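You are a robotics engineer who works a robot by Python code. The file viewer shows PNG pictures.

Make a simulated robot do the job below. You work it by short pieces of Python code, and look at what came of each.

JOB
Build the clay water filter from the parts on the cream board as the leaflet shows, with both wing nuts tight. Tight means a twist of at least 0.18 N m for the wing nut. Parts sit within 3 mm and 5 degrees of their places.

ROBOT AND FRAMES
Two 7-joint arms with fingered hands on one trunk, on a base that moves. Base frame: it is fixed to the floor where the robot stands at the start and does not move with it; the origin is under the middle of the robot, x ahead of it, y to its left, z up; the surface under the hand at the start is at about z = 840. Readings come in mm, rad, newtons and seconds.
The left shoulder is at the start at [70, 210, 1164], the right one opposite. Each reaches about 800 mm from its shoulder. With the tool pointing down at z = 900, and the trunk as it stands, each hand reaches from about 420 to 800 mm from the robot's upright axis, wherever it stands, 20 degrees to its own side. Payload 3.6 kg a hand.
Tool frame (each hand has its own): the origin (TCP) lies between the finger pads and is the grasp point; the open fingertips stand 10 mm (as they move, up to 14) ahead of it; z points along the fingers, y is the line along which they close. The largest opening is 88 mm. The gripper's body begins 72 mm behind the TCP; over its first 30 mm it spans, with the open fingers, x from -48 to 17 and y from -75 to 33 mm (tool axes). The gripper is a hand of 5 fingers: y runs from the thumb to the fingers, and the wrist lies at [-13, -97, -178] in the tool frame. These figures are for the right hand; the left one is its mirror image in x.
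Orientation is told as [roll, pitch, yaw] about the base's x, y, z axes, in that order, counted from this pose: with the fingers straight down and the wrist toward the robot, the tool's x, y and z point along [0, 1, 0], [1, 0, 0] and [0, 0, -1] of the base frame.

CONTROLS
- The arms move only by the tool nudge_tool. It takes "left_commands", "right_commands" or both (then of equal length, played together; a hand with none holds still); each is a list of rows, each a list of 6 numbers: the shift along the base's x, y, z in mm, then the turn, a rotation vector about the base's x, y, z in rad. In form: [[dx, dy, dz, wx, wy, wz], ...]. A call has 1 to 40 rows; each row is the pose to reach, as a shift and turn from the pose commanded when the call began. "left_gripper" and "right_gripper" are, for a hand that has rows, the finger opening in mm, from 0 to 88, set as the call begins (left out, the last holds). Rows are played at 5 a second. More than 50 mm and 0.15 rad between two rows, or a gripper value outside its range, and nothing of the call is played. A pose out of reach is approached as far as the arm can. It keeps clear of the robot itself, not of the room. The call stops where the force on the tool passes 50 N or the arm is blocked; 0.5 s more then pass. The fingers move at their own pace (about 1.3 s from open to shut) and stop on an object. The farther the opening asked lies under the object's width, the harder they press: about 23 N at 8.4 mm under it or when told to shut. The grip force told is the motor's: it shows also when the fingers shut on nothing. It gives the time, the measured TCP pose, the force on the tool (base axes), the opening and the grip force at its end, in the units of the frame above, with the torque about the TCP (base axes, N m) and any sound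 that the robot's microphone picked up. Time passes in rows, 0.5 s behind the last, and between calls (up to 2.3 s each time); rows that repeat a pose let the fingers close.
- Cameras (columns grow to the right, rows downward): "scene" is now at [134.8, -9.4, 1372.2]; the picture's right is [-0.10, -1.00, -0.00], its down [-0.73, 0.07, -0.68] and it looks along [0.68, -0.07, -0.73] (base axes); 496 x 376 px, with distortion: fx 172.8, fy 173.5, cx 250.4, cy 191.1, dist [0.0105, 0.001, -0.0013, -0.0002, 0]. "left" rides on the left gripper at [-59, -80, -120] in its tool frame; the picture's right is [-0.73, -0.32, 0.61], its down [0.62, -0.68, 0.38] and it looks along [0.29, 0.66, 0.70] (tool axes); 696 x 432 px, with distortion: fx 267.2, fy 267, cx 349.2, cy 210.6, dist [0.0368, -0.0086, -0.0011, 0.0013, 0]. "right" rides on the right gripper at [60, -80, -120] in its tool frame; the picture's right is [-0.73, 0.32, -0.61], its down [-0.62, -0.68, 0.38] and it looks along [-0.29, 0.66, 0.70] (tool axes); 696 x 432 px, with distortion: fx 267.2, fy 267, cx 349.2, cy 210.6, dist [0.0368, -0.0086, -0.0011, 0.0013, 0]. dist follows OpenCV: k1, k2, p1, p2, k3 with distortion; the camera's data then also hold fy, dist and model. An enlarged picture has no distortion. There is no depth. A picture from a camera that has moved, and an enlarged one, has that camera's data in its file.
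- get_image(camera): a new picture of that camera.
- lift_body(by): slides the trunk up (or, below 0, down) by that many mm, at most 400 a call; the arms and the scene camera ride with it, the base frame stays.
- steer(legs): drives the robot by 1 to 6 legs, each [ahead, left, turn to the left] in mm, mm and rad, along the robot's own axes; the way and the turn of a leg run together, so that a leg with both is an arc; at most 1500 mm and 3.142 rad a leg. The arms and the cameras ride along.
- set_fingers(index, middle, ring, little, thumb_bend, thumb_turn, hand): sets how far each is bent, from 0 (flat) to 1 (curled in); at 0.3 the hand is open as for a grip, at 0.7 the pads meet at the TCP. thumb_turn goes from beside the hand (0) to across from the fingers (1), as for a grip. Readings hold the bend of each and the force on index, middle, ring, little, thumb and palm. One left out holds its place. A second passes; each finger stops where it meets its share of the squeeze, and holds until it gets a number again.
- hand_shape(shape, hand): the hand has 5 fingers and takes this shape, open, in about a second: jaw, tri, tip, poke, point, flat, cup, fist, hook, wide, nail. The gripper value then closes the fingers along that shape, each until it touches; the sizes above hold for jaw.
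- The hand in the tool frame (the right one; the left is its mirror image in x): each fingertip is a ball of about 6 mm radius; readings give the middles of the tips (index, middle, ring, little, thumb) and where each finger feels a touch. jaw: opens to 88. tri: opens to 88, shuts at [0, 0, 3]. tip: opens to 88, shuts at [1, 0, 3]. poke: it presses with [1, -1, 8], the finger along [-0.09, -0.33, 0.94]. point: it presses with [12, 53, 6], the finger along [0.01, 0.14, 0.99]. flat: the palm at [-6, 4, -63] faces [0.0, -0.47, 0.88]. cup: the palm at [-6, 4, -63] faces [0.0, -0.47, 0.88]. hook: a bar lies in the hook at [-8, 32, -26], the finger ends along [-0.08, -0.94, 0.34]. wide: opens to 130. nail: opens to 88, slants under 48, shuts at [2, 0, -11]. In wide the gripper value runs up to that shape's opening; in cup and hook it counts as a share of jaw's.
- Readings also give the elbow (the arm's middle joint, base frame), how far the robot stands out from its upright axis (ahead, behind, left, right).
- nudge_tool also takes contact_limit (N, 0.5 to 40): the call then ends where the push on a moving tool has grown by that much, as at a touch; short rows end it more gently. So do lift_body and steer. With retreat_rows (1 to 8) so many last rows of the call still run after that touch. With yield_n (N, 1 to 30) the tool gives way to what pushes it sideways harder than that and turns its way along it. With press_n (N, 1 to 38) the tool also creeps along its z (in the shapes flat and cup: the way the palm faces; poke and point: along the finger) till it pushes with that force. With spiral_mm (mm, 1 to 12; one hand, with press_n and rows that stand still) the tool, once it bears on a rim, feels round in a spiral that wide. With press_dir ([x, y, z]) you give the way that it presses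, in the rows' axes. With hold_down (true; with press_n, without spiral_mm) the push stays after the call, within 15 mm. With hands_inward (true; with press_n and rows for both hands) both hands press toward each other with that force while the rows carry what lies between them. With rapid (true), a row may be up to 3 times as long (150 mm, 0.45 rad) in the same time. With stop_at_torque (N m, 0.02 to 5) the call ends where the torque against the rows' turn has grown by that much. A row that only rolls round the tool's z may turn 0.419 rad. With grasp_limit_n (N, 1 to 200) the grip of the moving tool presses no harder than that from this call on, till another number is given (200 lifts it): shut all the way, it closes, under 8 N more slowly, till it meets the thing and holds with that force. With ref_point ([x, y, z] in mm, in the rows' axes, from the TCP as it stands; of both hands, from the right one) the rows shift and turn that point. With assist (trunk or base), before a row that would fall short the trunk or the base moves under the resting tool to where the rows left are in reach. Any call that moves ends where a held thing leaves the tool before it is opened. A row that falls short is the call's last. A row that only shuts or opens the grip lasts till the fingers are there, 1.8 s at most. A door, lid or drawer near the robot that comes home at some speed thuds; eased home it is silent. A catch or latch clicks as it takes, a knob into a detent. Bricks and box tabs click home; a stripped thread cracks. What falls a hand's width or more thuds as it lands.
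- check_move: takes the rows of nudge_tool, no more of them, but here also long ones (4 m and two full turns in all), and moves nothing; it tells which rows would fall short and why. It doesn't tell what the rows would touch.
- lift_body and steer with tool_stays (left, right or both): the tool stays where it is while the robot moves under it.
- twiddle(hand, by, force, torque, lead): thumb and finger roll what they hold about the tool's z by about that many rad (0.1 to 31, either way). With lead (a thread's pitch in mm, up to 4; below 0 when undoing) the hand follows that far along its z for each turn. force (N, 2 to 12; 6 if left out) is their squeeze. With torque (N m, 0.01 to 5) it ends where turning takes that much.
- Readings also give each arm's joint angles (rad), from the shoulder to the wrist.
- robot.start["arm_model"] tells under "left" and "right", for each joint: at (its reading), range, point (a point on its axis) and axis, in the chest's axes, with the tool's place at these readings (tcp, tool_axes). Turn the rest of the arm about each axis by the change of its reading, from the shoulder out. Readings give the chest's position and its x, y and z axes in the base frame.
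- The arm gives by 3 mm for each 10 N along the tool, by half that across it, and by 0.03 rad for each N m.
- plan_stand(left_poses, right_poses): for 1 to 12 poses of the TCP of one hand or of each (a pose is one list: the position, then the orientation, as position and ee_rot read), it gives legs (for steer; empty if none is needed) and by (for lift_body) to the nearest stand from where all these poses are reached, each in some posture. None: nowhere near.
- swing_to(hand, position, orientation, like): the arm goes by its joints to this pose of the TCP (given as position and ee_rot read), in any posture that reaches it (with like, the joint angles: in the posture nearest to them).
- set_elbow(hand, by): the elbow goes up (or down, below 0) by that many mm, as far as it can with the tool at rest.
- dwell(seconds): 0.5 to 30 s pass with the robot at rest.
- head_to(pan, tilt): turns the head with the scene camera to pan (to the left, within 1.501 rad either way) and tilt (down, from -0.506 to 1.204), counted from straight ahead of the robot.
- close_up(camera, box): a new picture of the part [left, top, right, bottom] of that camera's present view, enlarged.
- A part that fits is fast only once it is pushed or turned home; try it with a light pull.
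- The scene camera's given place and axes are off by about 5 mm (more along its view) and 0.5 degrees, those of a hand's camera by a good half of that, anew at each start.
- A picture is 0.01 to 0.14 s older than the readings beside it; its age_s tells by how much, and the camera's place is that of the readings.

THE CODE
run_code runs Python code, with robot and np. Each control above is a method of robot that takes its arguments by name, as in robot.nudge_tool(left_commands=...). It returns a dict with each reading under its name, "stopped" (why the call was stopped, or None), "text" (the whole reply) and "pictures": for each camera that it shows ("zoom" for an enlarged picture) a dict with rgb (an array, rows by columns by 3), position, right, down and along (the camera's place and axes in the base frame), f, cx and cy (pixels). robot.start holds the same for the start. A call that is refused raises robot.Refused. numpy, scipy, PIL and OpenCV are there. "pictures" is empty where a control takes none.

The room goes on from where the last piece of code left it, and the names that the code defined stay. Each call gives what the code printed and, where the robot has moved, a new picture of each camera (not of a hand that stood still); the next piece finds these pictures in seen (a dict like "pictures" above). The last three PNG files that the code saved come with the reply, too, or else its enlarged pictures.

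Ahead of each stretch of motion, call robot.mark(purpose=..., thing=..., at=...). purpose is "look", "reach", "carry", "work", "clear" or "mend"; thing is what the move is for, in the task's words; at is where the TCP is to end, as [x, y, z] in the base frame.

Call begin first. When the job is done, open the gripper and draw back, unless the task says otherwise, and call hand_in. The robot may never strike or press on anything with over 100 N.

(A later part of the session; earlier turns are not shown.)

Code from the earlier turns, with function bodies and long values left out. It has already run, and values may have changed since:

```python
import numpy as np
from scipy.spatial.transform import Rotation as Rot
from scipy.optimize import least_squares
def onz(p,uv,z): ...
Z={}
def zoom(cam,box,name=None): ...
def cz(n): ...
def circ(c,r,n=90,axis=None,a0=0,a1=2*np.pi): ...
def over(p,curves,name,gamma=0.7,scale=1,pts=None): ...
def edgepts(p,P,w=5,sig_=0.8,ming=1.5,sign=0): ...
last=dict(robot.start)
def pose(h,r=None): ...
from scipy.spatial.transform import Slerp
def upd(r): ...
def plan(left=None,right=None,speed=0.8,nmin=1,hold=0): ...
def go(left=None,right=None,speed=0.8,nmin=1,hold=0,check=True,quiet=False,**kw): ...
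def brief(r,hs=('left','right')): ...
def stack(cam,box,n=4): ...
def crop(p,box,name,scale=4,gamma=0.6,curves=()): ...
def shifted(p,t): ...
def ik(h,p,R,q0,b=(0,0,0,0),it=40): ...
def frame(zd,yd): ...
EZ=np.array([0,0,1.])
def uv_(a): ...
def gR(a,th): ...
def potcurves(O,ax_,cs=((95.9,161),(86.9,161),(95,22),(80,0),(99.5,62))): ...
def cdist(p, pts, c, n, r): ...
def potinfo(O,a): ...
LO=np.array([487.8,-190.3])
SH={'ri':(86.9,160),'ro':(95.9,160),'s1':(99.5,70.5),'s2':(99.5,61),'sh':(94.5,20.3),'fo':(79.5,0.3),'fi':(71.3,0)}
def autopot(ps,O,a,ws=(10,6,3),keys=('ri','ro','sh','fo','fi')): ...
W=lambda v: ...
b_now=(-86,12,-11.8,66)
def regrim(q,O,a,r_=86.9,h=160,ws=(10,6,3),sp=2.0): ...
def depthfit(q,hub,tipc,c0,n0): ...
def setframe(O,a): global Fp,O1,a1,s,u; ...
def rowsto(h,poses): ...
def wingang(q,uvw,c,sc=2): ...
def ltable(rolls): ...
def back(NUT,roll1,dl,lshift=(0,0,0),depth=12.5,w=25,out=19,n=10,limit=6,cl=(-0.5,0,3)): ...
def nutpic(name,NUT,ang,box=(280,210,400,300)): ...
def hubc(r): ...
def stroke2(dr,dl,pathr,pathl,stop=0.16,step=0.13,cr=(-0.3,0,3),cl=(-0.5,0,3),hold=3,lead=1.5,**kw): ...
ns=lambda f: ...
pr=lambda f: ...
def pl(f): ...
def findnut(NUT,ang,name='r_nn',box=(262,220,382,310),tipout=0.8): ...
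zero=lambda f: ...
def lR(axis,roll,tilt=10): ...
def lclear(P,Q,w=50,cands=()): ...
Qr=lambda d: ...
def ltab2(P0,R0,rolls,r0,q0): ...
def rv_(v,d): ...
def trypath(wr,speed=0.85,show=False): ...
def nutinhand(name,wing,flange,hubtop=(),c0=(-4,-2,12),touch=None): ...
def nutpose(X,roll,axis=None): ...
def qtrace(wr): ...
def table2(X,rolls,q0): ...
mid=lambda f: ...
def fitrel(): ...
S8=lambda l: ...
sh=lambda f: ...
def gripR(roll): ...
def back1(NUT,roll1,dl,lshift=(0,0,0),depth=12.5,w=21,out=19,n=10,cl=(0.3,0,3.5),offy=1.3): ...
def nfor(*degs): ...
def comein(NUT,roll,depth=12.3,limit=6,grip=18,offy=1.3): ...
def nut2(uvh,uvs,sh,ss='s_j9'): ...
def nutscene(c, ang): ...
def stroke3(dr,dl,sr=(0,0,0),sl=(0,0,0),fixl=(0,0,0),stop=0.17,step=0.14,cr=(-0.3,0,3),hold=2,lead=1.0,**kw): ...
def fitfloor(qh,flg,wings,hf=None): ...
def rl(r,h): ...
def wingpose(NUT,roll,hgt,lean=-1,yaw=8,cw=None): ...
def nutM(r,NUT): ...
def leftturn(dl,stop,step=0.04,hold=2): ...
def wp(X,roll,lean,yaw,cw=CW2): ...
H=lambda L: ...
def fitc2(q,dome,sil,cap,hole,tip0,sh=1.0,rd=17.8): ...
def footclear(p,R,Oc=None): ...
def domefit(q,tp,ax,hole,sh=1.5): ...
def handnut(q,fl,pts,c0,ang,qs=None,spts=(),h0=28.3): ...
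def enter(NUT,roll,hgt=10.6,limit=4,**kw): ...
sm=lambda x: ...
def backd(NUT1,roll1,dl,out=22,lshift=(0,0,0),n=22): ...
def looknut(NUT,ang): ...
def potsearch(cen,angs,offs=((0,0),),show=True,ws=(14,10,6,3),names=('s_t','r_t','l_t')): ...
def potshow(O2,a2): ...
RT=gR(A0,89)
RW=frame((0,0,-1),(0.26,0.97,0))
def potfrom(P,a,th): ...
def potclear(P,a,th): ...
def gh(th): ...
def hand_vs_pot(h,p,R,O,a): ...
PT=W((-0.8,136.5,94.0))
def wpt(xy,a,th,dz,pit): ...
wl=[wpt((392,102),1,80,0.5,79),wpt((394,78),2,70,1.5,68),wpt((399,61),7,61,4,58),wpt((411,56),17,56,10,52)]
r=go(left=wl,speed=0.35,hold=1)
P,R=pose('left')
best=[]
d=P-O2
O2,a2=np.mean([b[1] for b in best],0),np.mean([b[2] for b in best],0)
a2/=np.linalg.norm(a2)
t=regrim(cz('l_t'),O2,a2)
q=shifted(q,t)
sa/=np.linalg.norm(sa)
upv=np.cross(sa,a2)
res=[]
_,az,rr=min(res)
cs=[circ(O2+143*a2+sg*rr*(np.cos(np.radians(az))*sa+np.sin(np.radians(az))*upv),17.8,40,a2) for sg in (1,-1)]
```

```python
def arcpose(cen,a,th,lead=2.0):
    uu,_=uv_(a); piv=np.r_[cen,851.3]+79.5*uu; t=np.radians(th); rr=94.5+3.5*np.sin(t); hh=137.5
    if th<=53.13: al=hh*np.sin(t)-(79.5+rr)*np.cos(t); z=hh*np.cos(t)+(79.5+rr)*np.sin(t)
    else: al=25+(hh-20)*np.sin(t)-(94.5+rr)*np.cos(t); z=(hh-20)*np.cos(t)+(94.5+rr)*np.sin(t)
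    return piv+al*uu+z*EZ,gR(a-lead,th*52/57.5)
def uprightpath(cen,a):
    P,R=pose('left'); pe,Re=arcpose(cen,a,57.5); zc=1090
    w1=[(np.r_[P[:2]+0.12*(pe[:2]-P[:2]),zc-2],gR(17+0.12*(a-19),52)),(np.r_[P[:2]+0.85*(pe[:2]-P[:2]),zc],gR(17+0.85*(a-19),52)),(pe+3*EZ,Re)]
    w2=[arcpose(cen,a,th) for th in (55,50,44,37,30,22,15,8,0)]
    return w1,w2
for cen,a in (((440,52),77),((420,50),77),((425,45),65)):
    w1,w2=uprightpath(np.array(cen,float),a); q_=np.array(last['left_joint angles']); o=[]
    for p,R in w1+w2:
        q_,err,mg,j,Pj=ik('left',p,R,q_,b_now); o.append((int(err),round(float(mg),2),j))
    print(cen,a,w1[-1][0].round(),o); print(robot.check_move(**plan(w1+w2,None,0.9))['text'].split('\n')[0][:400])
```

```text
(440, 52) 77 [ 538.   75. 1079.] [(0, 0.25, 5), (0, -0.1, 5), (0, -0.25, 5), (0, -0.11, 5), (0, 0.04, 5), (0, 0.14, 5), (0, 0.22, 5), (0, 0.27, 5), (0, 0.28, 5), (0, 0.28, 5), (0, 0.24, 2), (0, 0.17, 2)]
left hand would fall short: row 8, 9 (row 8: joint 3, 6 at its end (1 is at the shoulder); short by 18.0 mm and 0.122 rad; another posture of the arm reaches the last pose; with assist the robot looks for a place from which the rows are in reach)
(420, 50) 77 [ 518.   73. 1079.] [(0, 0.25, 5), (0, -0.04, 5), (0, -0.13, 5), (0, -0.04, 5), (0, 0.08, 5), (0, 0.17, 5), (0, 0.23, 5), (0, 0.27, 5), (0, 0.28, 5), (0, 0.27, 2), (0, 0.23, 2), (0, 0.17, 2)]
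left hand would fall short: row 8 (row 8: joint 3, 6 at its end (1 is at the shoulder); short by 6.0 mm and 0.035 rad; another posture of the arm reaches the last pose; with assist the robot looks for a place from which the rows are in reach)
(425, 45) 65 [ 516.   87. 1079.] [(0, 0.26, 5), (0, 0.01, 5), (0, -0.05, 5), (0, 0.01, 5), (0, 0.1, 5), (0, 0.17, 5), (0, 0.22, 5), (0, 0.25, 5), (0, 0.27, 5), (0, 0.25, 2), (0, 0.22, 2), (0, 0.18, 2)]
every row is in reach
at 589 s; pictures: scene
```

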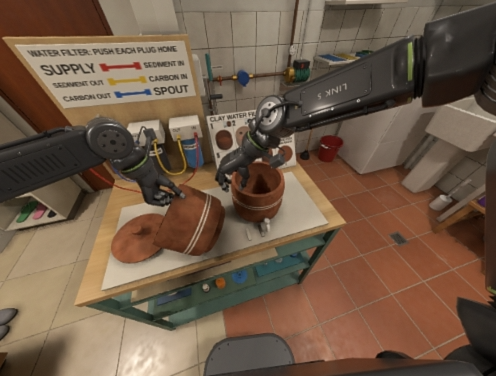

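```python
CEN=np.array([430.,50.]); AF=77; PIV=np.r_[CEN,851.3]+79.5*uv_(AF)[0]
def arcpose(th,lead=2.0):
    a=58+(AF-58)*sm((54-th)/40); uu,_=uv_(a); t=np.radians(th); rr=94.5+3.5*np.sin(t); hh=137.5
    if th<=53.13: al=hh*np.sin(t)-(79.5+rr)*np.cos(t); z=hh*np.cos(t)+(79.5+rr)*np.sin(t)
    else: al=25+(hh-20)*np.sin(t)-(94.5+rr)*np.cos(t); z=(hh-20)*np.cos(t)+(94.5+rr)*np.sin(t)
    return PIV+al*uu+z*EZ,gR(a-lead,th*51/57.5),a
P,R=pose('left'); pe,Re,_=arcpose(57.5); zc=1091
w1=[(np.r_[P[:2]+0.12*(pe[:2]-P[:2]),zc-2],gR(17+0.12*39,52)),(np.r_[P[:2]+0.85*(pe[:2]-P[:2]),zc],gR(17+0.85*39,51)),(pe,Re)]
TH=(55,51,46,40,33,26,19,12,6,0); w2=[arcpose(th)[:2] for th in TH]
GP=np.array([-98,137.5])
for (p,Q),a in zip(w1,(24,52,58)): print(p.round(),potclear(p,a,57.5))
for th in TH[::2]: p,Q,a=arcpose(th); print(th,p.round(),round(a),potclear(p,a,th))
q_=np.array(last['left_joint angles']); o=[]
for p,R in w1+w2:
    q_,err,mg,j,Pj=ik('left',p,R,q_,b_now); o.append((int(err),round(float(mg),2),j))
print(o); t=robot.check_move(**plan(w1+w2,None,0.9))['text'].split('\n')[0]; print(t); assert 'every row is in reach' in t
robot.mark(purpose='carry',thing='upper pot',at=[round(float(v)) for v in w2[-1][0]])
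r=go(left=w1,speed=0.35,hold=1); print(r['left_fingertips'])
zoom('scene',(130,130,270,255),'s_t'); zoom('left',(150,0,600,432),'l_t'); zoom('right',(100,0,560,432),'r_t')
P,R=pose('left'); O2,a2=potfrom(P,58,57); O2,a2,e=autopot([cz('s_t'),cz('l_t')],O2,a2,ws=(14,10,6,3)); print(e,end=' '); potinfo(O2,a2); potshow(O2,a2); d=P-O2; print('pinch h',d@a2,'r',np.linalg.norm(d-(d@a2)*a2))
```

```text
[ 425.   58. 1089.] {'low': np.float64(12.2), 'lo': 47, 'lid': 56, 'xmax': 544}
[ 508.   75. 1091.] {'low': np.float64(14.2), 'lo': 57, 'lid': 41, 'xmax': 636}
[ 525.   79. 1076.] {'low': np.float64(-0.4), 'lo': 62, 'lid': 28, 'xmax': 653}
55 [ 517.   74. 1076.] 58 {'low': np.float64(-0.5), 'lo': 59, 'lid': 29, 'xmax': 649}
46 [ 487.   56. 1074.] 60 {'low': np.float64(-0.7), 'lo': 50, 'lid': 32, 'xmax': 635}
33 [ 440.   41. 1062.] 68 {'low': np.float64(-0.9), 'lo': 46, 'lid': 30, 'xmax': 610}
19 [ 390.   39. 1038.] 76 {'low': np.float64(-0.8), 'lo': 47, 'lid': 25, 'xmax': 578}
6 [ 353.   32. 1006.] 77 {'low': np.float64(-0.3), 'lo': 47, 'lid': 22, 'xmax': 546}
[(0, 0.26, 5), (0, 0.03, 5), (0, -0.02, 5), (0, 0.03, 5), (0, 0.1, 5), (0, 0.15, 5), (0, 0.21, 5), (0, 0.25, 5), (0, 0.28, 5), (0, 0.28, 5), (0, 0.26, 2), (0, 0.22, 2), (0, 0.17, 2)]
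every row is in reach
17 rows
left pos [524.3, 79.4, 1079.6] rpy [-0.2 50.9 33.5] F [0.2, -1.6, -6.9] M [0.05, 0.02, -0.03] w 6.5 g 22.6 ff [13.0, 11.1, 0.0, 0.1, 18.4, 0.1]
  | left_touch: [[-6.6, 11.1, 4.2], [4.0, 11.6, 3.5], -, -, [-0.7, 3.3, -0.1]]
[[-6.7, 13.7, 4.0], [4.0, 15.3, 4.9], [21.5, -4.1, -55.2], [31.9, -5.5, -58.8], [0.4, -1.2, -0.5]]
0.6 tilt 57.3 a 60.7 low 851.4 O [471.484  49.494 920.104]
pinch h 137.29160363016675 r 101.35989153145916
at 593 s; pictures: scene, left, a.png, b.png, c.png
```

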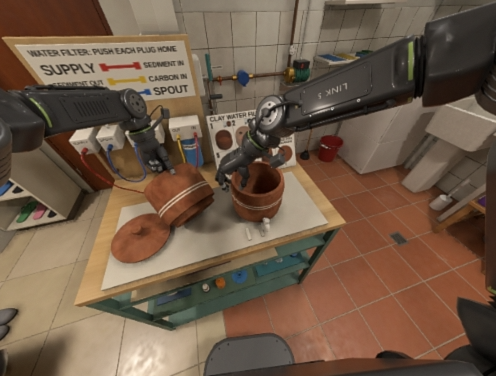

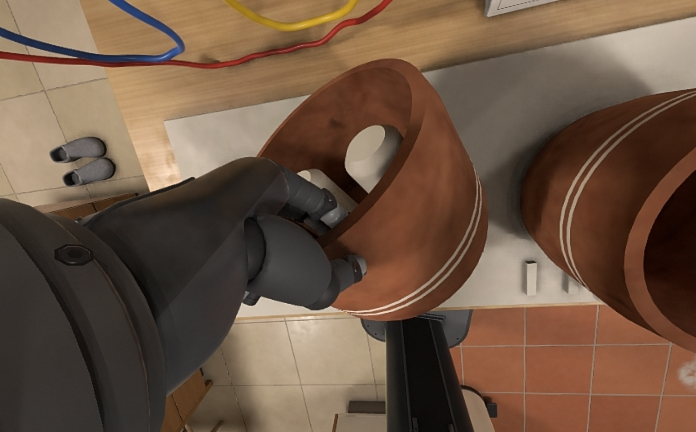

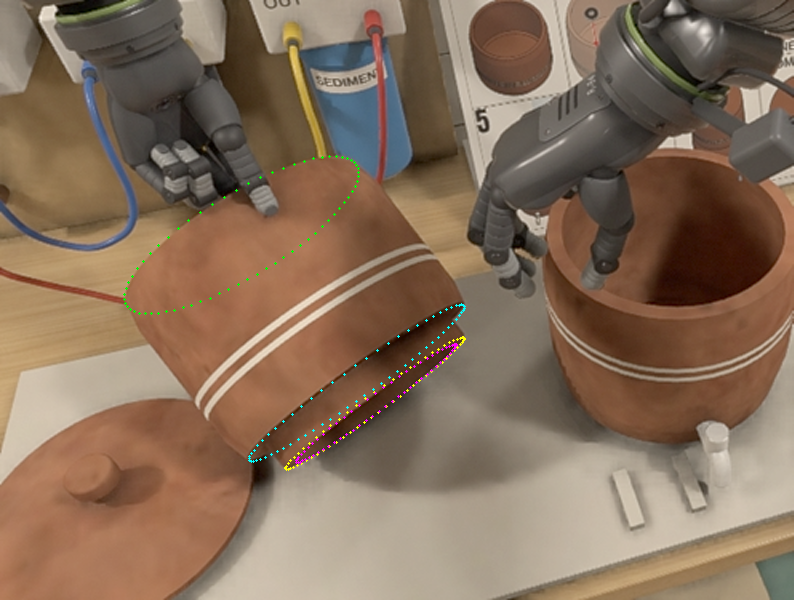

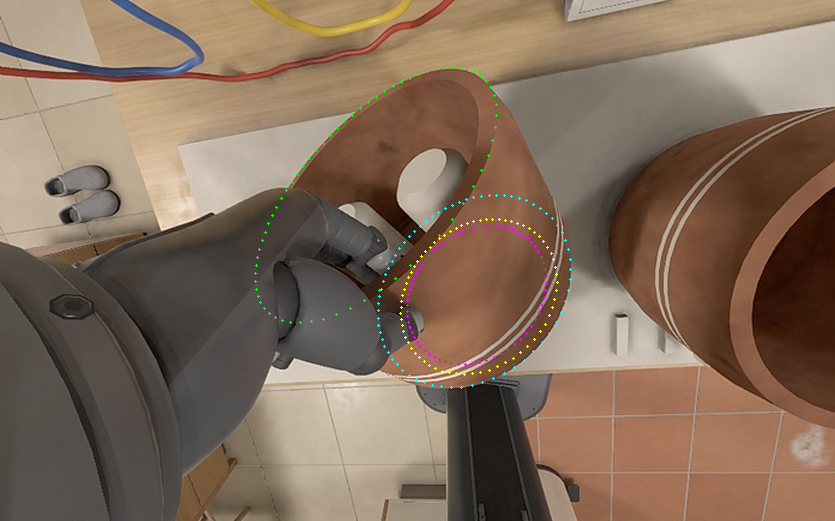

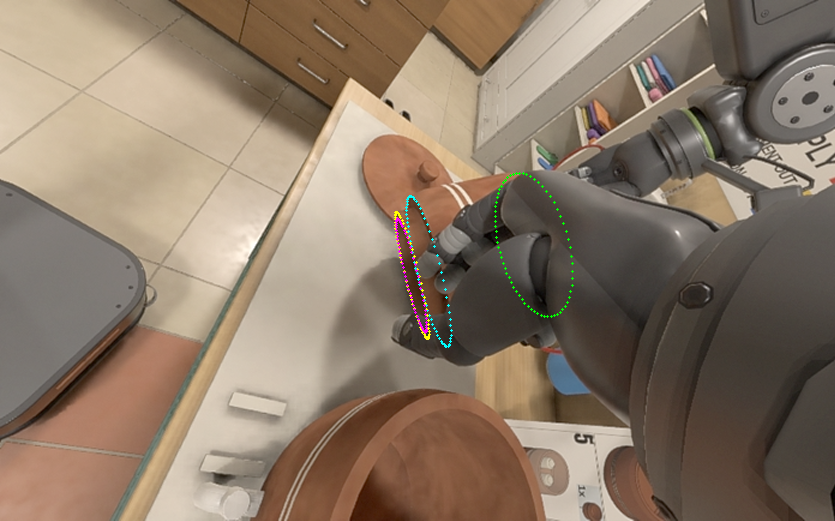

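```python
PIV=np.array([508.5,70,851.3])
def arcpose(th,lead=4.0):
    a=60.5+(AF-60.5)*sm((54-th)/40); uu,_=uv_(a); t=np.radians(th); rr=100.3; hh=137.5
    if th<=53.13: al=hh*np.sin(t)-(79.5+rr)*np.cos(t); z=hh*np.cos(t)+(79.5+rr)*np.sin(t)
    else: al=25+(hh-20)*np.sin(t)-(94.5+rr)*np.cos(t); z=(hh-20)*np.cos(t)+(94.5+rr)*np.sin(t)
    return PIV+al*uu+z*EZ,gR(a-lead,th*51/57.3),a
print(arcpose(57.3)[0].round(1),pose('left')[0])
w2=[arcpose(th)[:2] for th in (54,50,45,39,33,26,19,12,6,0)]
c=plan(w2,None,0.3); n=len(c['left_commands']); print(n)
cr=plan(None,[(np.array([388,-125,1112.]),RW)],0.3)['right_commands']; cr+=[cr[-1]]*(n-len(cr))
t=robot.check_move(left_commands=c['left_commands'],right_commands=cr)['text'].split('\n')[0]; assert 'every row is in reach' in t,t
r=upd(robot.nudge_tool(left_commands=c['left_commands'],right_commands=cr,right_gripper=28)); brief(r); print(r['left_fingertips'],r['right_fingertips'],r['right_shape'])
```

```text
[ 524.7   79.2 1078.7] [ 524.3   79.4 1079.6]
24
left pos [334.4, 30.5, 991.1] rpy [-0.6 -0.8 17.5] F [4.8, 3.0, 7.5] M [0.04, -0.2, 0.07] w 5.8 g 23.5 ff [13.3, 10.8, 0.1, 0.0, 19.0, 0.0]
right pos [389.0, -124.1, 1111.9] rpy [ 0.2  0.  75. ] F [0.2, -0.4, 1.6] M [-0.01, 0.01, -0.01] w 28.1 g 0.1 ff [0.1, 0.0, 0.0, 0.1, 0.0, 0.1]
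  | left_touch: [[-7.6, 10.6, 2.4], [5.5, 10.4, 4.2], -, -, [1.6, 1.7, -0.4]]
[[-7.0, 11.2, 3.9], [4.3, 13.1, 4.8], [21.5, -4.1, -55.2], [31.9, -5.5, -58.8], [3.0, -1.0, -1.1]] [[8.3, 20.0, 3.4], [-7.5, 19.7, 2.8], [-20.7, -5.4, -45.9], [-30.8, -6.7, -52.3], [-0.2, -20.7, 2.3]] tri
at 599 s; pictures: scene, right, left
```

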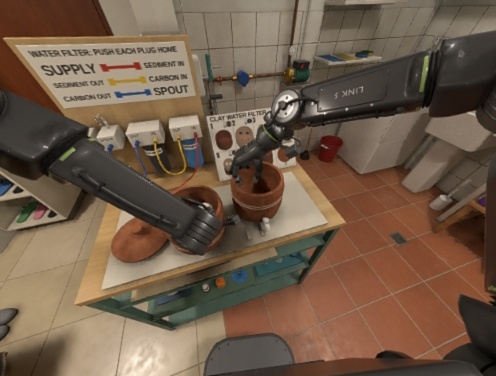

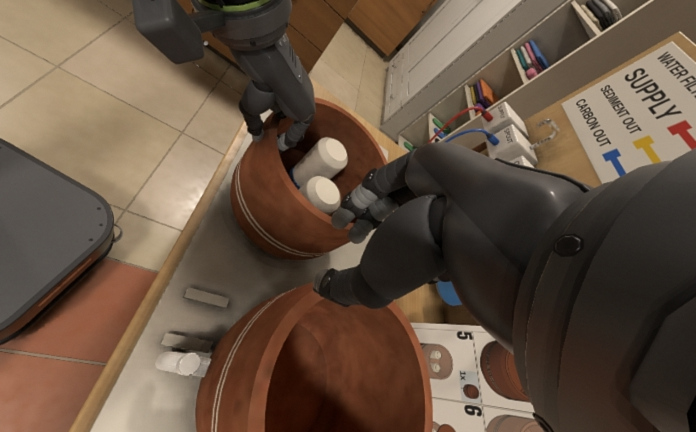

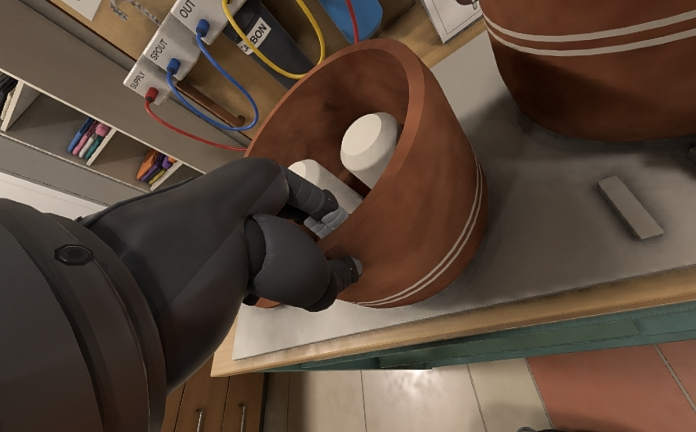

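```python
zoom('scene',(150,170,250,265),'s_t'); zoom('left',(220,20,520,330),'l_t'); zoom('right',(210,80,410,270),'r_t')
O2,a2,e=autopot([cz('r_t'),cz('l_t')],np.array([432,52,851.3]),EZ.astype(float),ws=(16,10,6,3),keys=('ri','ro','sh')); print(e,end=' '); potinfo(O2,a2)
for n,fn,sc in (('s_t','a.png',1.6),('l_t','b.png',1.2),('r_t','c.png',1.2)): over(cz(n),potcurves(O2,a2,[SH[k] for k in ('ri','ro','sh','fo')]),fn,scale=sc)
```

```text
0.37 tilt 0.2 a -9.9 low 851.3 O [430.436  52.91  851.536]
at 599 s; pictures: a.png, b.png, c.png
```

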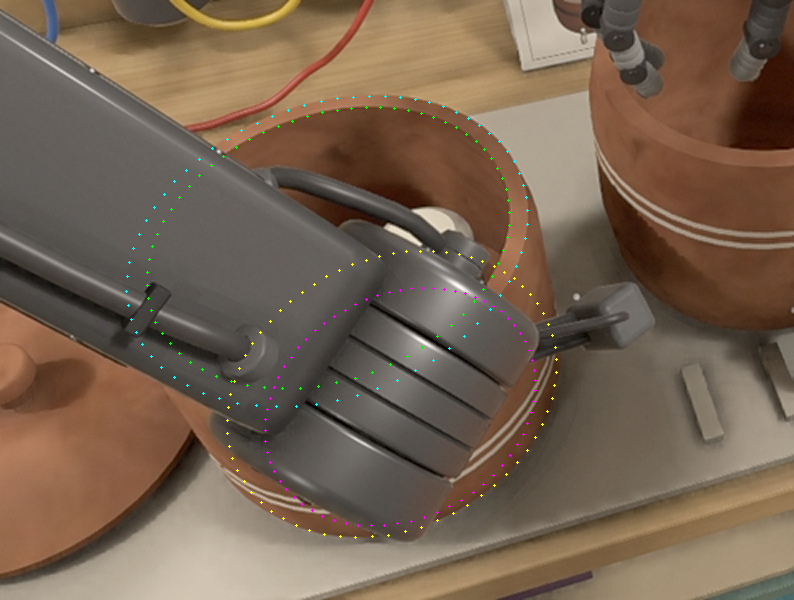

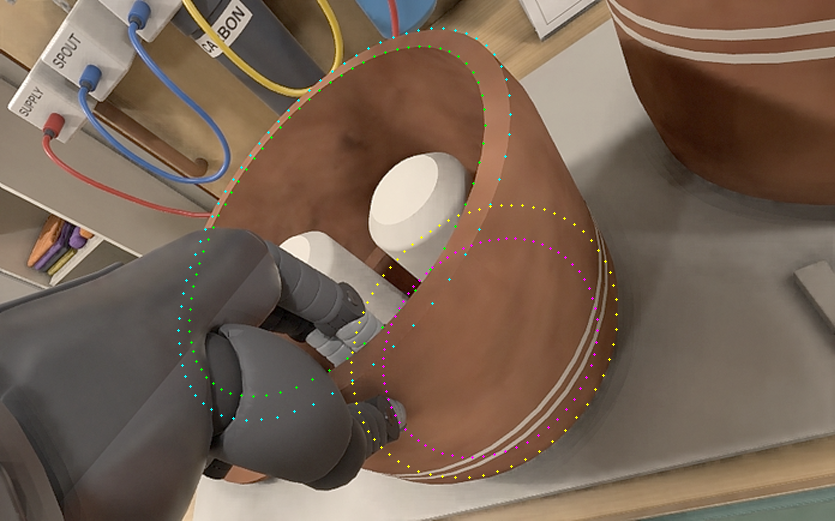

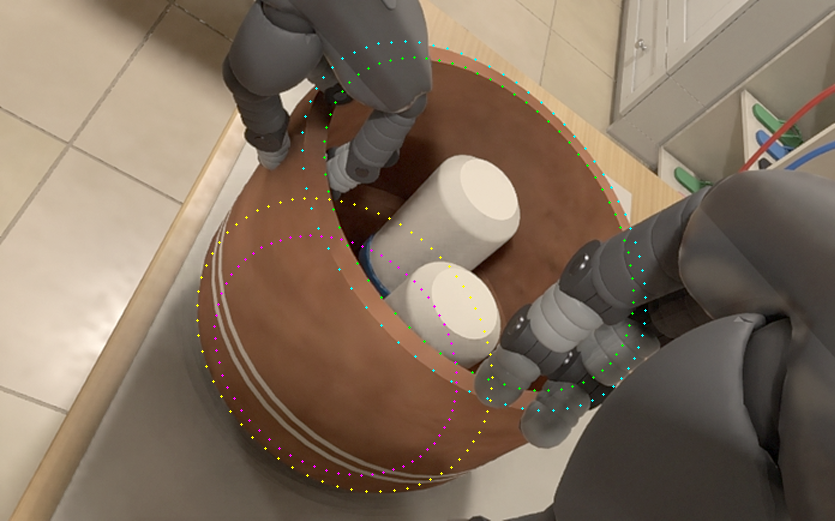

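```python
UP=O2[:2].copy(); q=cz('r_t'); t=regrim(q,np.r_[UP,851.3],EZ.astype(float)); q=shifted(q,t)
def domexy(q,uv,z):
    c=onz(q,uv,z)
    for w in (6,4,3):
        e_=edgepts(q,circ(c,17.8,40,EZ.astype(float)),w,ming=0.5)
        c=np.r_[least_squares(lambda x:cdist(q,e_,np.r_[x,z],EZ.astype(float),17.8)/0.3,c[:2],loss='cauchy').x,z]
    return c
for z in (851.3+139,851.3+141):
    c1=domexy(q,np.array([488,188])/1.2,z); c2=domexy(q,np.array([465,302])/1.2,z); d=c1-c2
    print(c1.round(1),c2.round(1),'mid',((c1+c2)/2)[:2].round(1),'sep',np.linalg.norm(d).round(1),'heading',np.degrees(np.arctan2(d[1],d[0])).round(1))
def rimposes(c,z,psi,rr=94.3,pit=0):
    e=np.array([np.cos(np.radians(psi)),np.sin(np.radians(psi)),0]); out=[]
    for sg in (1,-1):
        R=frame(-EZ,-sg*e)@Rot.from_rotvec([np.radians(pit),0,0]).as_matrix(); out.append((np.r_[c,z]+sg*rr*e,R))
    return out
print(last['trunk travel left (down, up)'],last['left_joint angles'],last['right_joint angles'])
seq=[(UP,1040),(UP,987),(UP,1080),(UP+[8,-25],1172),((UP+LO)/2,1174),(LO,1172),(LO,1137),(LO,1200)]
for dz in (66,150,230):
  for psi in (90,78,66):
    b=(-86,13,-11.8,dz); o={}
    for i,h in enumerate(('left','right')):
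        q_=np.array(last[h+'_joint angles']); o[h]=[]
        for c,z in seq:
            p,R=rimposes(np.array(c),z,psi)[i]; q_,err,mg,j,Pj=ik(h,p,R,q_,b,it=60); o[h].append('%d/%.2f/%d'%(err,mg,j))
    print(dz,psi,'L',' '.join(o['left']),'| R',' '.join(o['right']))
```

```text
[431.9  89.3 990.3] [432.2  13.8 990.3] mid [432.1  51.6] sep 75.4 heading 90.2
[431.   87.  992.3] [431.3  12.3 992.3] mid [431.1  49.6] sep 74.8 heading 90.3
[-767.0, 173.0] [2.142, 0.271, -2.36, 2.346, 1.127, -1.297, 2.608] [2.236, 0.473, -2.304, 1.707, -0.424, 0.707, 2.164]
66 90 L 0/0.46/5 0/0.53/5 0/0.39/5 0/0.29/5 0/0.40/5 0/0.42/5 0/0.48/5 0/0.36/5 | R 0/0.52/5 0/0.56/5 0/0.46/5 0/0.29/5 0/0.12/5 12/-0.30/5 0/-0.19/5 20/-0.30/5
66 78 L 0/0.34/5 0/0.41/5 0/0.29/5 0/0.18/5 0/0.25/5 0/0.20/5 0/0.26/5 0/0.13/5 | R 0/0.52/2 0/0.56/2 0/0.55/6 0/0.47/5 0/0.32/5 0/0.05/5 0/0.12/5 0/-0.01/5
66 66 L 0/0.21/5 0/0.28/5 0/0.16/5 0/0.03/5 0/0.05/5 8/-0.18/5 1/-0.19/5 25/-0.08/5 | R 0/0.28/2 0/0.24/2 0/0.32/2 0/0.42/6 0/0.48/5 0/0.26/5 0/0.32/5 0/0.21/5
150 90 L 0/0.58/2 0/0.66/5 0/0.51/5 0/0.41/5 0/0.51/5 0/0.54/5 0/0.59/5 0/0.50/5 | R 0/0.58/2 0/0.60/5 0/0.53/5 0/0.41/5 0/0.26/5 0/-0.09/5 0/-0.03/5 0/-0.14/5
150 78 L 0/0.46/5 0/0.51/5 0/0.40/5 0/0.30/5 0/0.37/5 0/0.34/5 0/0.38/5 0/0.30/5 | R 0/0.52/2 0/0.59/2 0/0.54/6 0/0.58/5 0/0.44/5 0/0.20/5 0/0.25/5 0/0.16/5
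150 66 L 0/0.31/5 0/0.36/5 0/0.27/5 0/0.17/5 0/0.20/5 0/-0.01/5 0/0.05/5 0/-0.09/5 | R 0/0.22/2 0/0.19/2 0/0.25/2 0/0.36/2 0/0.53/6 0/0.39/5 0/0.43/5 0/0.35/5
230 90 L 0/0.59/2 0/0.70/2 0/0.63/5 0/0.51/5 0/0.60/5 0/0.61/6 0/0.64/6 0/0.59/5 | R 0/0.59/1 0/0.54/1 0/0.58/5 0/0.48/5 0/0.35/5 0/0.01/5 0/0.03/5 0/-0.01/5
230 78 L 0/0.55/5 0/0.57/5 0/0.49/5 0/0.40/5 0/0.47/5 0/0.42/5 0/0.45/5 0/0.40/5 | R 0/0.54/2 0/0.65/2 0/0.57/6 0/0.59/6 0/0.51/5 0/0.30/5 0/0.33/5 0/0.27/5
230 66 L 0/0.38/5 0/0.40/5 0/0.35/5 0/0.27/5 0/0.29/5 0/0.08/5 0/0.04/5 0/0.07/5 | R 0/0.19/2 0/0.23/2 0/0.20/2 0/0.31/2 0/0.53/6 0/0.48/5 0/0.52/5 0/0.45/5
at 599 s; pictures: none, as the robot has not moved
```

```python
PSI=76
robot.mark(purpose='clear',thing='upper pot',at=[337,31,1100])
r=upd(robot.nudge_tool(left_commands=[[1.5,0.4,1,0,0,0],[3.5,1,2.5,0,0,0]],left_gripper=36)); brief(r,['left'])
r=upd(robot.lift_body(by=110)); brief(r); print(r['chest position'],r['trunk travel left (down, up)'])
b_now=(-86,13,-11.8,r['chest position'][2]-1165)
(pl,Rl),(pr,Rr)=rimposes(UP,1036,PSI)
Pl,Rl0=pose('left'); SLl=Slerp([0,1],Rot.from_matrix([Rl0,Rl]))
wl=[(np.array([375,112,1078.]),SLl(0.55).as_matrix()),(pl,Rl)]; wr=[(pr,Rr)]
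print(robot.check_move(**plan(wl,wr,0.8))['text'].split('\n')[0])
robot.mark(purpose='reach',thing='upper pot',at=[round(float(v)) for v in pl-49*EZ])
r=go(left=wl,right=wr,speed=0.8,left_gripper=27,right_gripper=27)
zoom('scene',(140,190,260,290),'s_t'); zoom('left',(150,60,600,432),'l_t'); zoom('right',(100,60,550,432),'r_t')
O2,a2,e=autopot([cz('s_t'),cz('r_t'),cz('l_t')],np.r_[UP,851.3],EZ.astype(float),ws=(10,6,3),keys=('ri','ro')); print(e,end=' '); potinfo(O2,a2)
for n,fn,sc in (('s_t','a.png',1.6),('l_t','b.png',1.2),('r_t','c.png',1.2)): over(cz(n),potcurves(np.r_[UP,851.3],EZ.astype(float),[SH[k] for k in ('ri','ro','sh')]),fn,scale=sc)
```

```text
left pos [335.2, 30.5, 990.6] rpy [-0.3 -0.2 17.2] F [-0.6, -0.1, -0.5] M [0.01, 0.03, -0.01] w 36.0 g 0.0 ff [0.0, 0.0, 0.0, 0.0, 0.0, 0.1]
left pos [337.0, 31.4, 1098.7] rpy [-0.3 -0.2 17.2] F [-0.1, -0.3, 0.9] M [-0.01, 0.01, -0.05] w 36.0 g 0.1 ff [0.0, 0.0, 0.0, 0.0, 0.0, 0.0]
right pos [388.5, -125.4, 1221.5] rpy [ 0.2  0.  75. ] F [-0.2, 0.7, -0.2] M [-0.06, -0.02, 0.0] w 28.1 g 0.0 ff [0.0, 0.0, 0.1, 0.0, 0.0, 0.0]
[-81.4, 11.1, 1342.2] [-877.0, 63.0]
every row is in reach
20 rows
left pos [452.5, 144.6, 1036.0] rpy [   0.    -0.2 -104.1] F [-0.4, 0.1, 0.4] M [-0.01, 0.0, 0.01] w 26.7 g 0.0 ff [0.1, 0.1, 0.0, 0.1, 0.1, 0.0]
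right pos [407.7, -37.6, 1036.1] rpy [-0.2  0.1 75.9] F [-0.9, -0.4, 0.5] M [-0.01, -0.01, 0.02] w 27.9 g 0.1 ff [0.0, 0.0, 0.0, 0.0, 0.1, 0.0]
0.56 tilt 0.3 a -90.9 low 852.6 O [431.135  52.254 853.09 ]
at 608 s; pictures: scene, right, left, a.png, b.png, c.png
```

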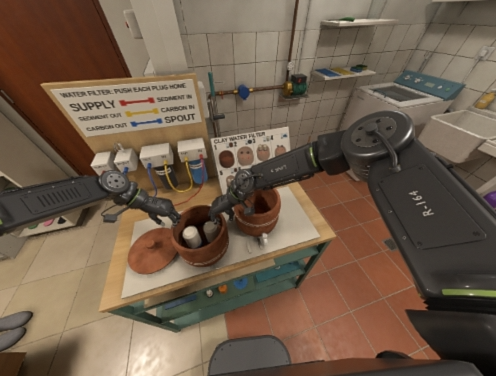

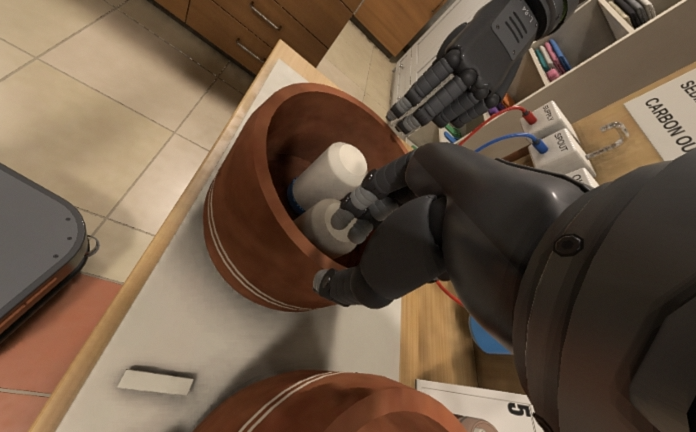

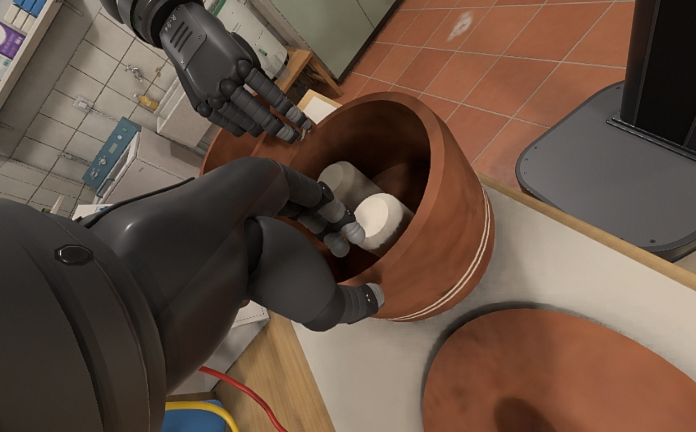

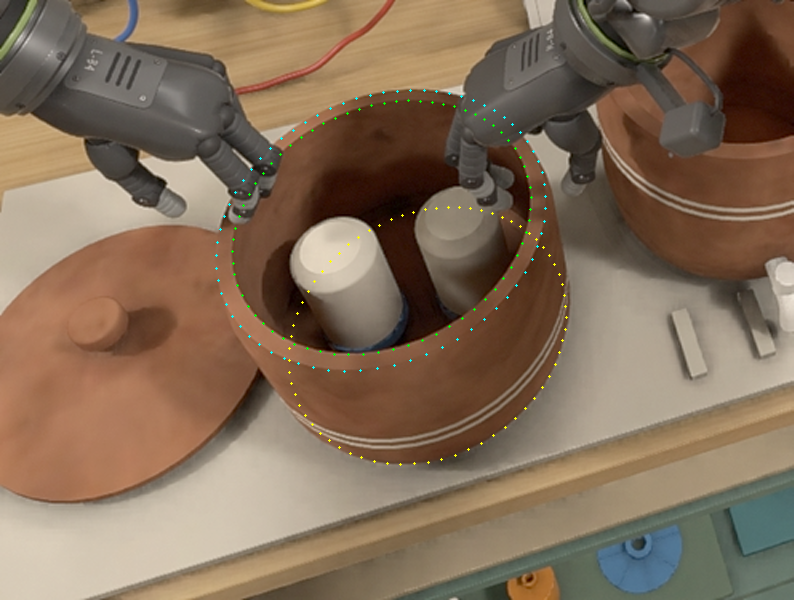

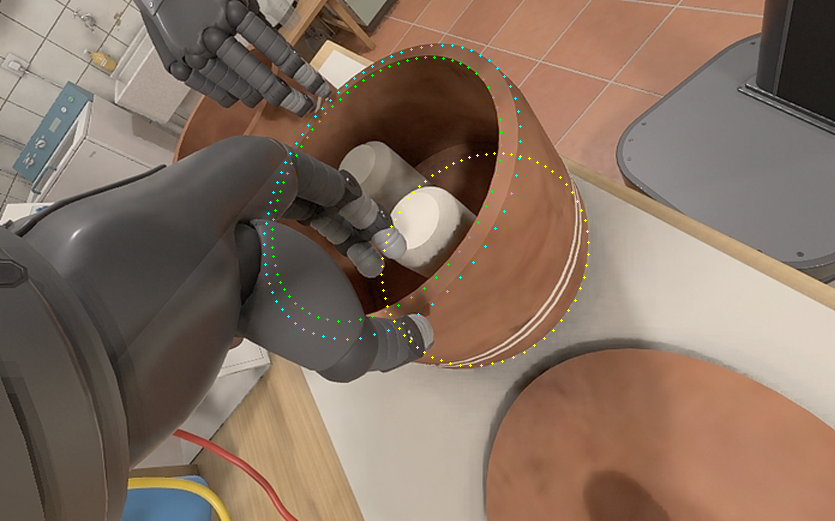

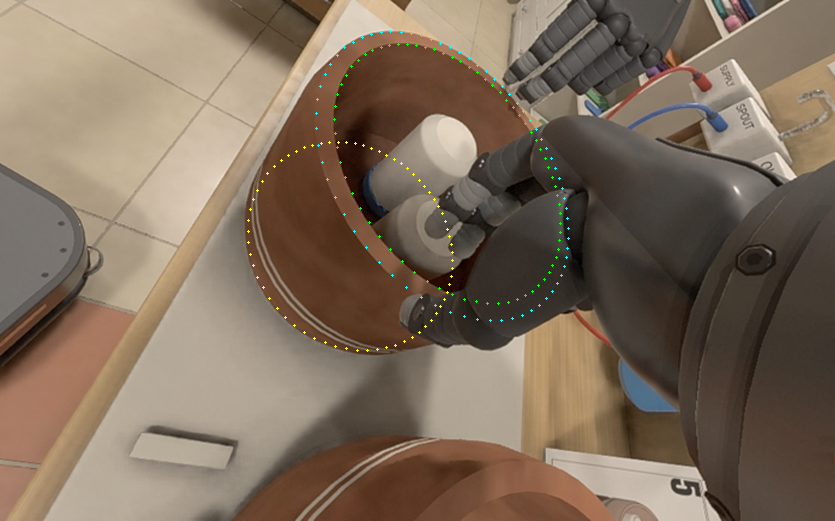

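```python
Z['s_lo']=stack('scene',(225,170,295,250),3); q=cz('s_lo'); EZf=EZ.astype(float)
def fitrim(q,c,z,radii=(82.7,93.5),ws=(8,5,3)):
    c=np.array(c,float)
    for w in ws:
        es=[(edgepts(q,circ(np.r_[c,z],r_,120,EZf),w,ming=1.0),r_) for r_ in radii]
        s_=least_squares(lambda x:np.concatenate([cdist(q,e_,np.r_[x,z],EZf,r_)/0.4 for e_,r_ in es if len(e_)]),c,loss='cauchy'); c=s_.x
    return c,np.median(abs(s_.fun)).round(2),len(s_.fun)
print('lower, scene',fitrim(q,LO,1021.0)); print('upper, scene',fitrim(cz('s_t'),UP,1011.3,(86.9,95.9)))
crop(q,(0,0,q['rgb'].shape[1],q['rgb'].shape[0]),'a.png',scale=2,gamma=0.7,curves=[circ(np.r_[LO,1021],r_,90,EZf) for r_ in (82.7,93.5)])
UP=np.array([430.8,52.6]); (pl,Rl),(pr,Rr)=rimposes(UP,986.5,PSI)
r=go(left=[(pl,Rl)],right=[(pr,Rr)],speed=0.6,nmin=6,contact_limit=5)
if not r['stopped']:
    r=upd(robot.nudge_tool(left_commands=[[0]*6]*4,right_commands=[[0]*6]*4,left_gripper=0,right_gripper=0)); brief(r); print(r['left_fingertips'],r['right_fingertips'])
```

```text
lower, scene (array([ 487.771, -190.301]), np.float64(0.56), 166)
upper, scene (array([431.425,  53.328]), np.float64(0.04), 212)
6 rows
left pos [454.2, 144.1, 987.2] rpy [   0.     0.2 -104.1] F [-0.4, -0.3, 0.0] M [-0.01, 0.0, 0.03] w 26.7 g 0.1 ff [0.1, 0.0, 0.9, 0.0, 0.0, 0.0]
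right pos [407.4, -39.5, 987.1] rpy [-0.2  0.1 76. ] F [0.1, 0.3, 0.2] M [0.03, 0.03, 0.0] w 27.9 g 0.1 ff [0.0, 0.0, 0.0, 0.1, 0.1, 0.0]
  | left_touch: [-, -, [23.2, 6.2, -25.3], -, -]
left pos [454.1, 143.9, 986.7] rpy [   0.     0.2 -104.1] F [0.2, -1.4, -0.2] M [-0.03, 0.02, 0.0] w 3.1 g 23.0 ff [11.6, 11.9, 0.0, 0.0, 22.1, 0.0]
right pos [406.2, -38.7, 987.4] rpy [-0.1  0.2 76.3] F [-1.7, 2.6, -0.1] M [0.03, 0.0, 0.11] w 4.8 g 23.2 ff [11.0, 12.2, 0.0, 0.1, 21.3, 0.0]
  | left_touch: [[-9.1, 5.2, 2.9], [7.3, 3.5, 4.0], -, -, [0.3, -4.9, 1.8]] / right_touch: [[2.7, 4.9, 3.1], [-9.1, 5.6, 3.2], -, -, [-0.4, -4.8, 2.4]]
[[-9.7, 7.6, 3.4], [7.4, 7.1, 3.8], [21.5, -5.6, -54.2], [32.0, -4.6, -57.7], [-1.1, -7.2, 1.1]] [[2.5, 8.0, 2.9], [-9.2, 8.7, 2.9], [-20.0, -6.6, -52.6], [-32.4, -4.9, -58.5], [-1.6, -7.2, 1.7]]
at 613 s; pictures: scene, right, left, a.png
```

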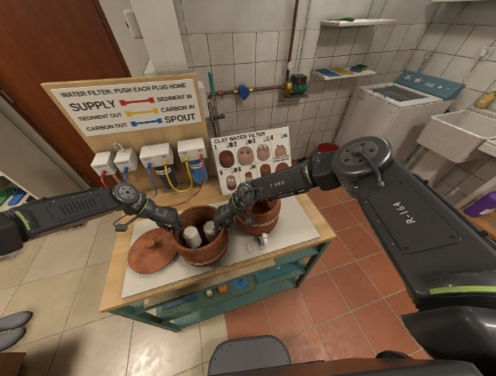

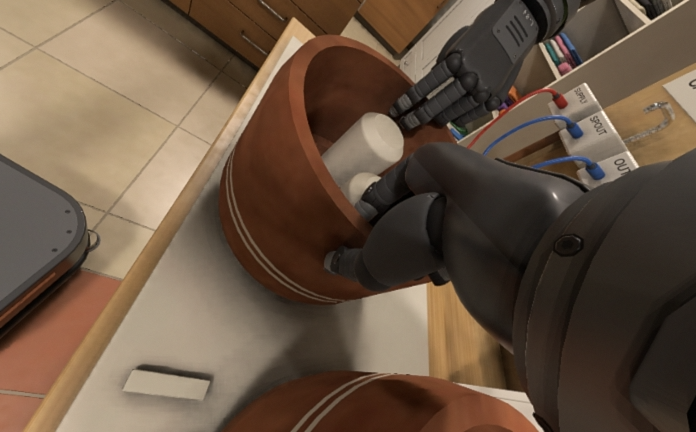

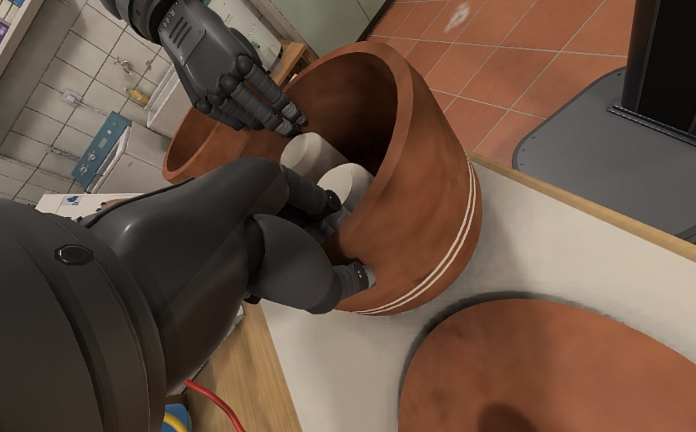

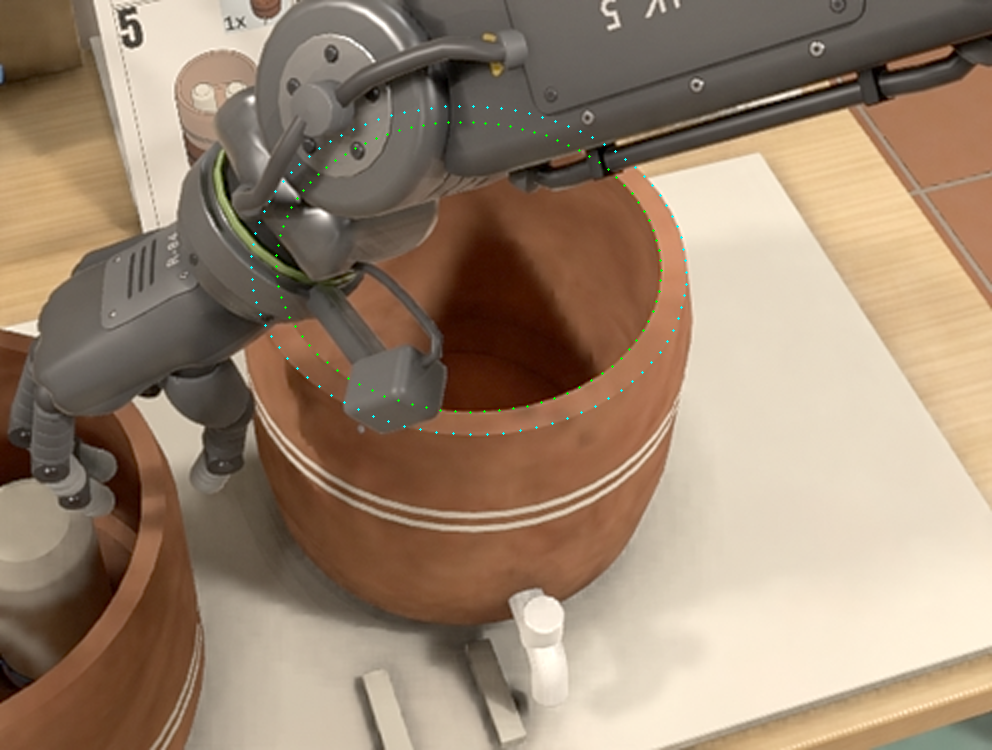

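```python
Pl,Rl=pose('left'); Pr,Rr=pose('right'); dxy=LO-UP
offs=[np.array(v,float) for v in ((0,0,20),(0,0,110),(3,-12,172),(14,-60,193),(dxy[0]-5,dxy[1]+21,192),(dxy[0],dxy[1],182))]
rows=plan([(Pl+o,Rl) for o in offs],None,0.55)['left_commands']; rows=rows+[rows[-1]]; print(len(rows))
t=robot.check_move(left_commands=rows,right_commands=rows)['text'].split('\n')[0]; assert 'every row is in reach' in t and 'fall' not in t,t
robot.mark(purpose='carry',thing='upper pot',at=[round(float(v)) for v in Pr+np.r_[dxy,150]])
r=upd(robot.nudge_tool(left_commands=rows,right_commands=rows)); brief(r); print(r['left_fingertips'],r['right_fingertips'])
Z['s_t']=stack('scene',(210,120,320,250),2); zoom('left',(200,0,600,432),'l_t'); zoom('right',(100,0,500,432),'r_t')
O2,a2,e=autopot([cz('s_t'),cz('r_t'),cz('l_t')],np.r_[LO,851.3+178],EZf,ws=(10,6,3),keys=('ri','ro','sh')); print(e,end=' '); potinfo(O2,a2)
for n,fn,sc in (('s_t','a.png',2),('l_t','b.png',1.3),('r_t','c.png',1.3)): over(cz(n),potcurves(O2,a2,[SH[k] for k in ('ro','sh','fo')])+[circ(np.r_[LO,1021],93.5,90,EZf)],fn,scale=sc)
```

```text
19
left pos [512.0, -103.2, 1168.7] rpy [  -0.2    0.2 -104.2] F [1.0, -0.9, -9.7] M [-0.15, -0.03, 0.04] w 0.9 g 23.0 ff [9.1, 10.4, 0.1, 0.1, 17.9, 0.0]
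right pos [466.9, -284.3, 1169.4] rpy [ 0.  -0.2 76.3] F [-0.3, 1.7, -9.2] M [0.08, 0.03, 0.12] w 3.2 g 23.6 ff [4.6, 8.9, 0.1, 0.0, 12.2, 0.1]
  | left_touch: [[-9.4, 4.8, 4.1], [4.9, 3.0, 9.3], -, -, [-1.3, -5.3, 2.9]] / right_touch: [[1.9, 5.8, 2.9], [-13.3, 7.1, 8.8], -, -, [-1.2, -2.9, 1.0]]
[[-9.1, 5.3, 2.6], [8.0, 4.1, 4.3], [21.0, -4.1, -55.6], [31.6, -5.3, -59.1], [-1.1, -6.3, 1.9]] [[2.3, 6.7, 3.9], [-9.1, 8.6, 4.3], [-20.2, -4.7, -55.0], [-31.9, -4.8, -58.6], [-0.8, -4.7, 1.3]]
0.37 tilt 0.8 a 143.4 low 1029.1 O [ 489.511 -191.165 1030.192]
at 617 s; pictures: scene, right, left, a.png, b.png, c.png
```

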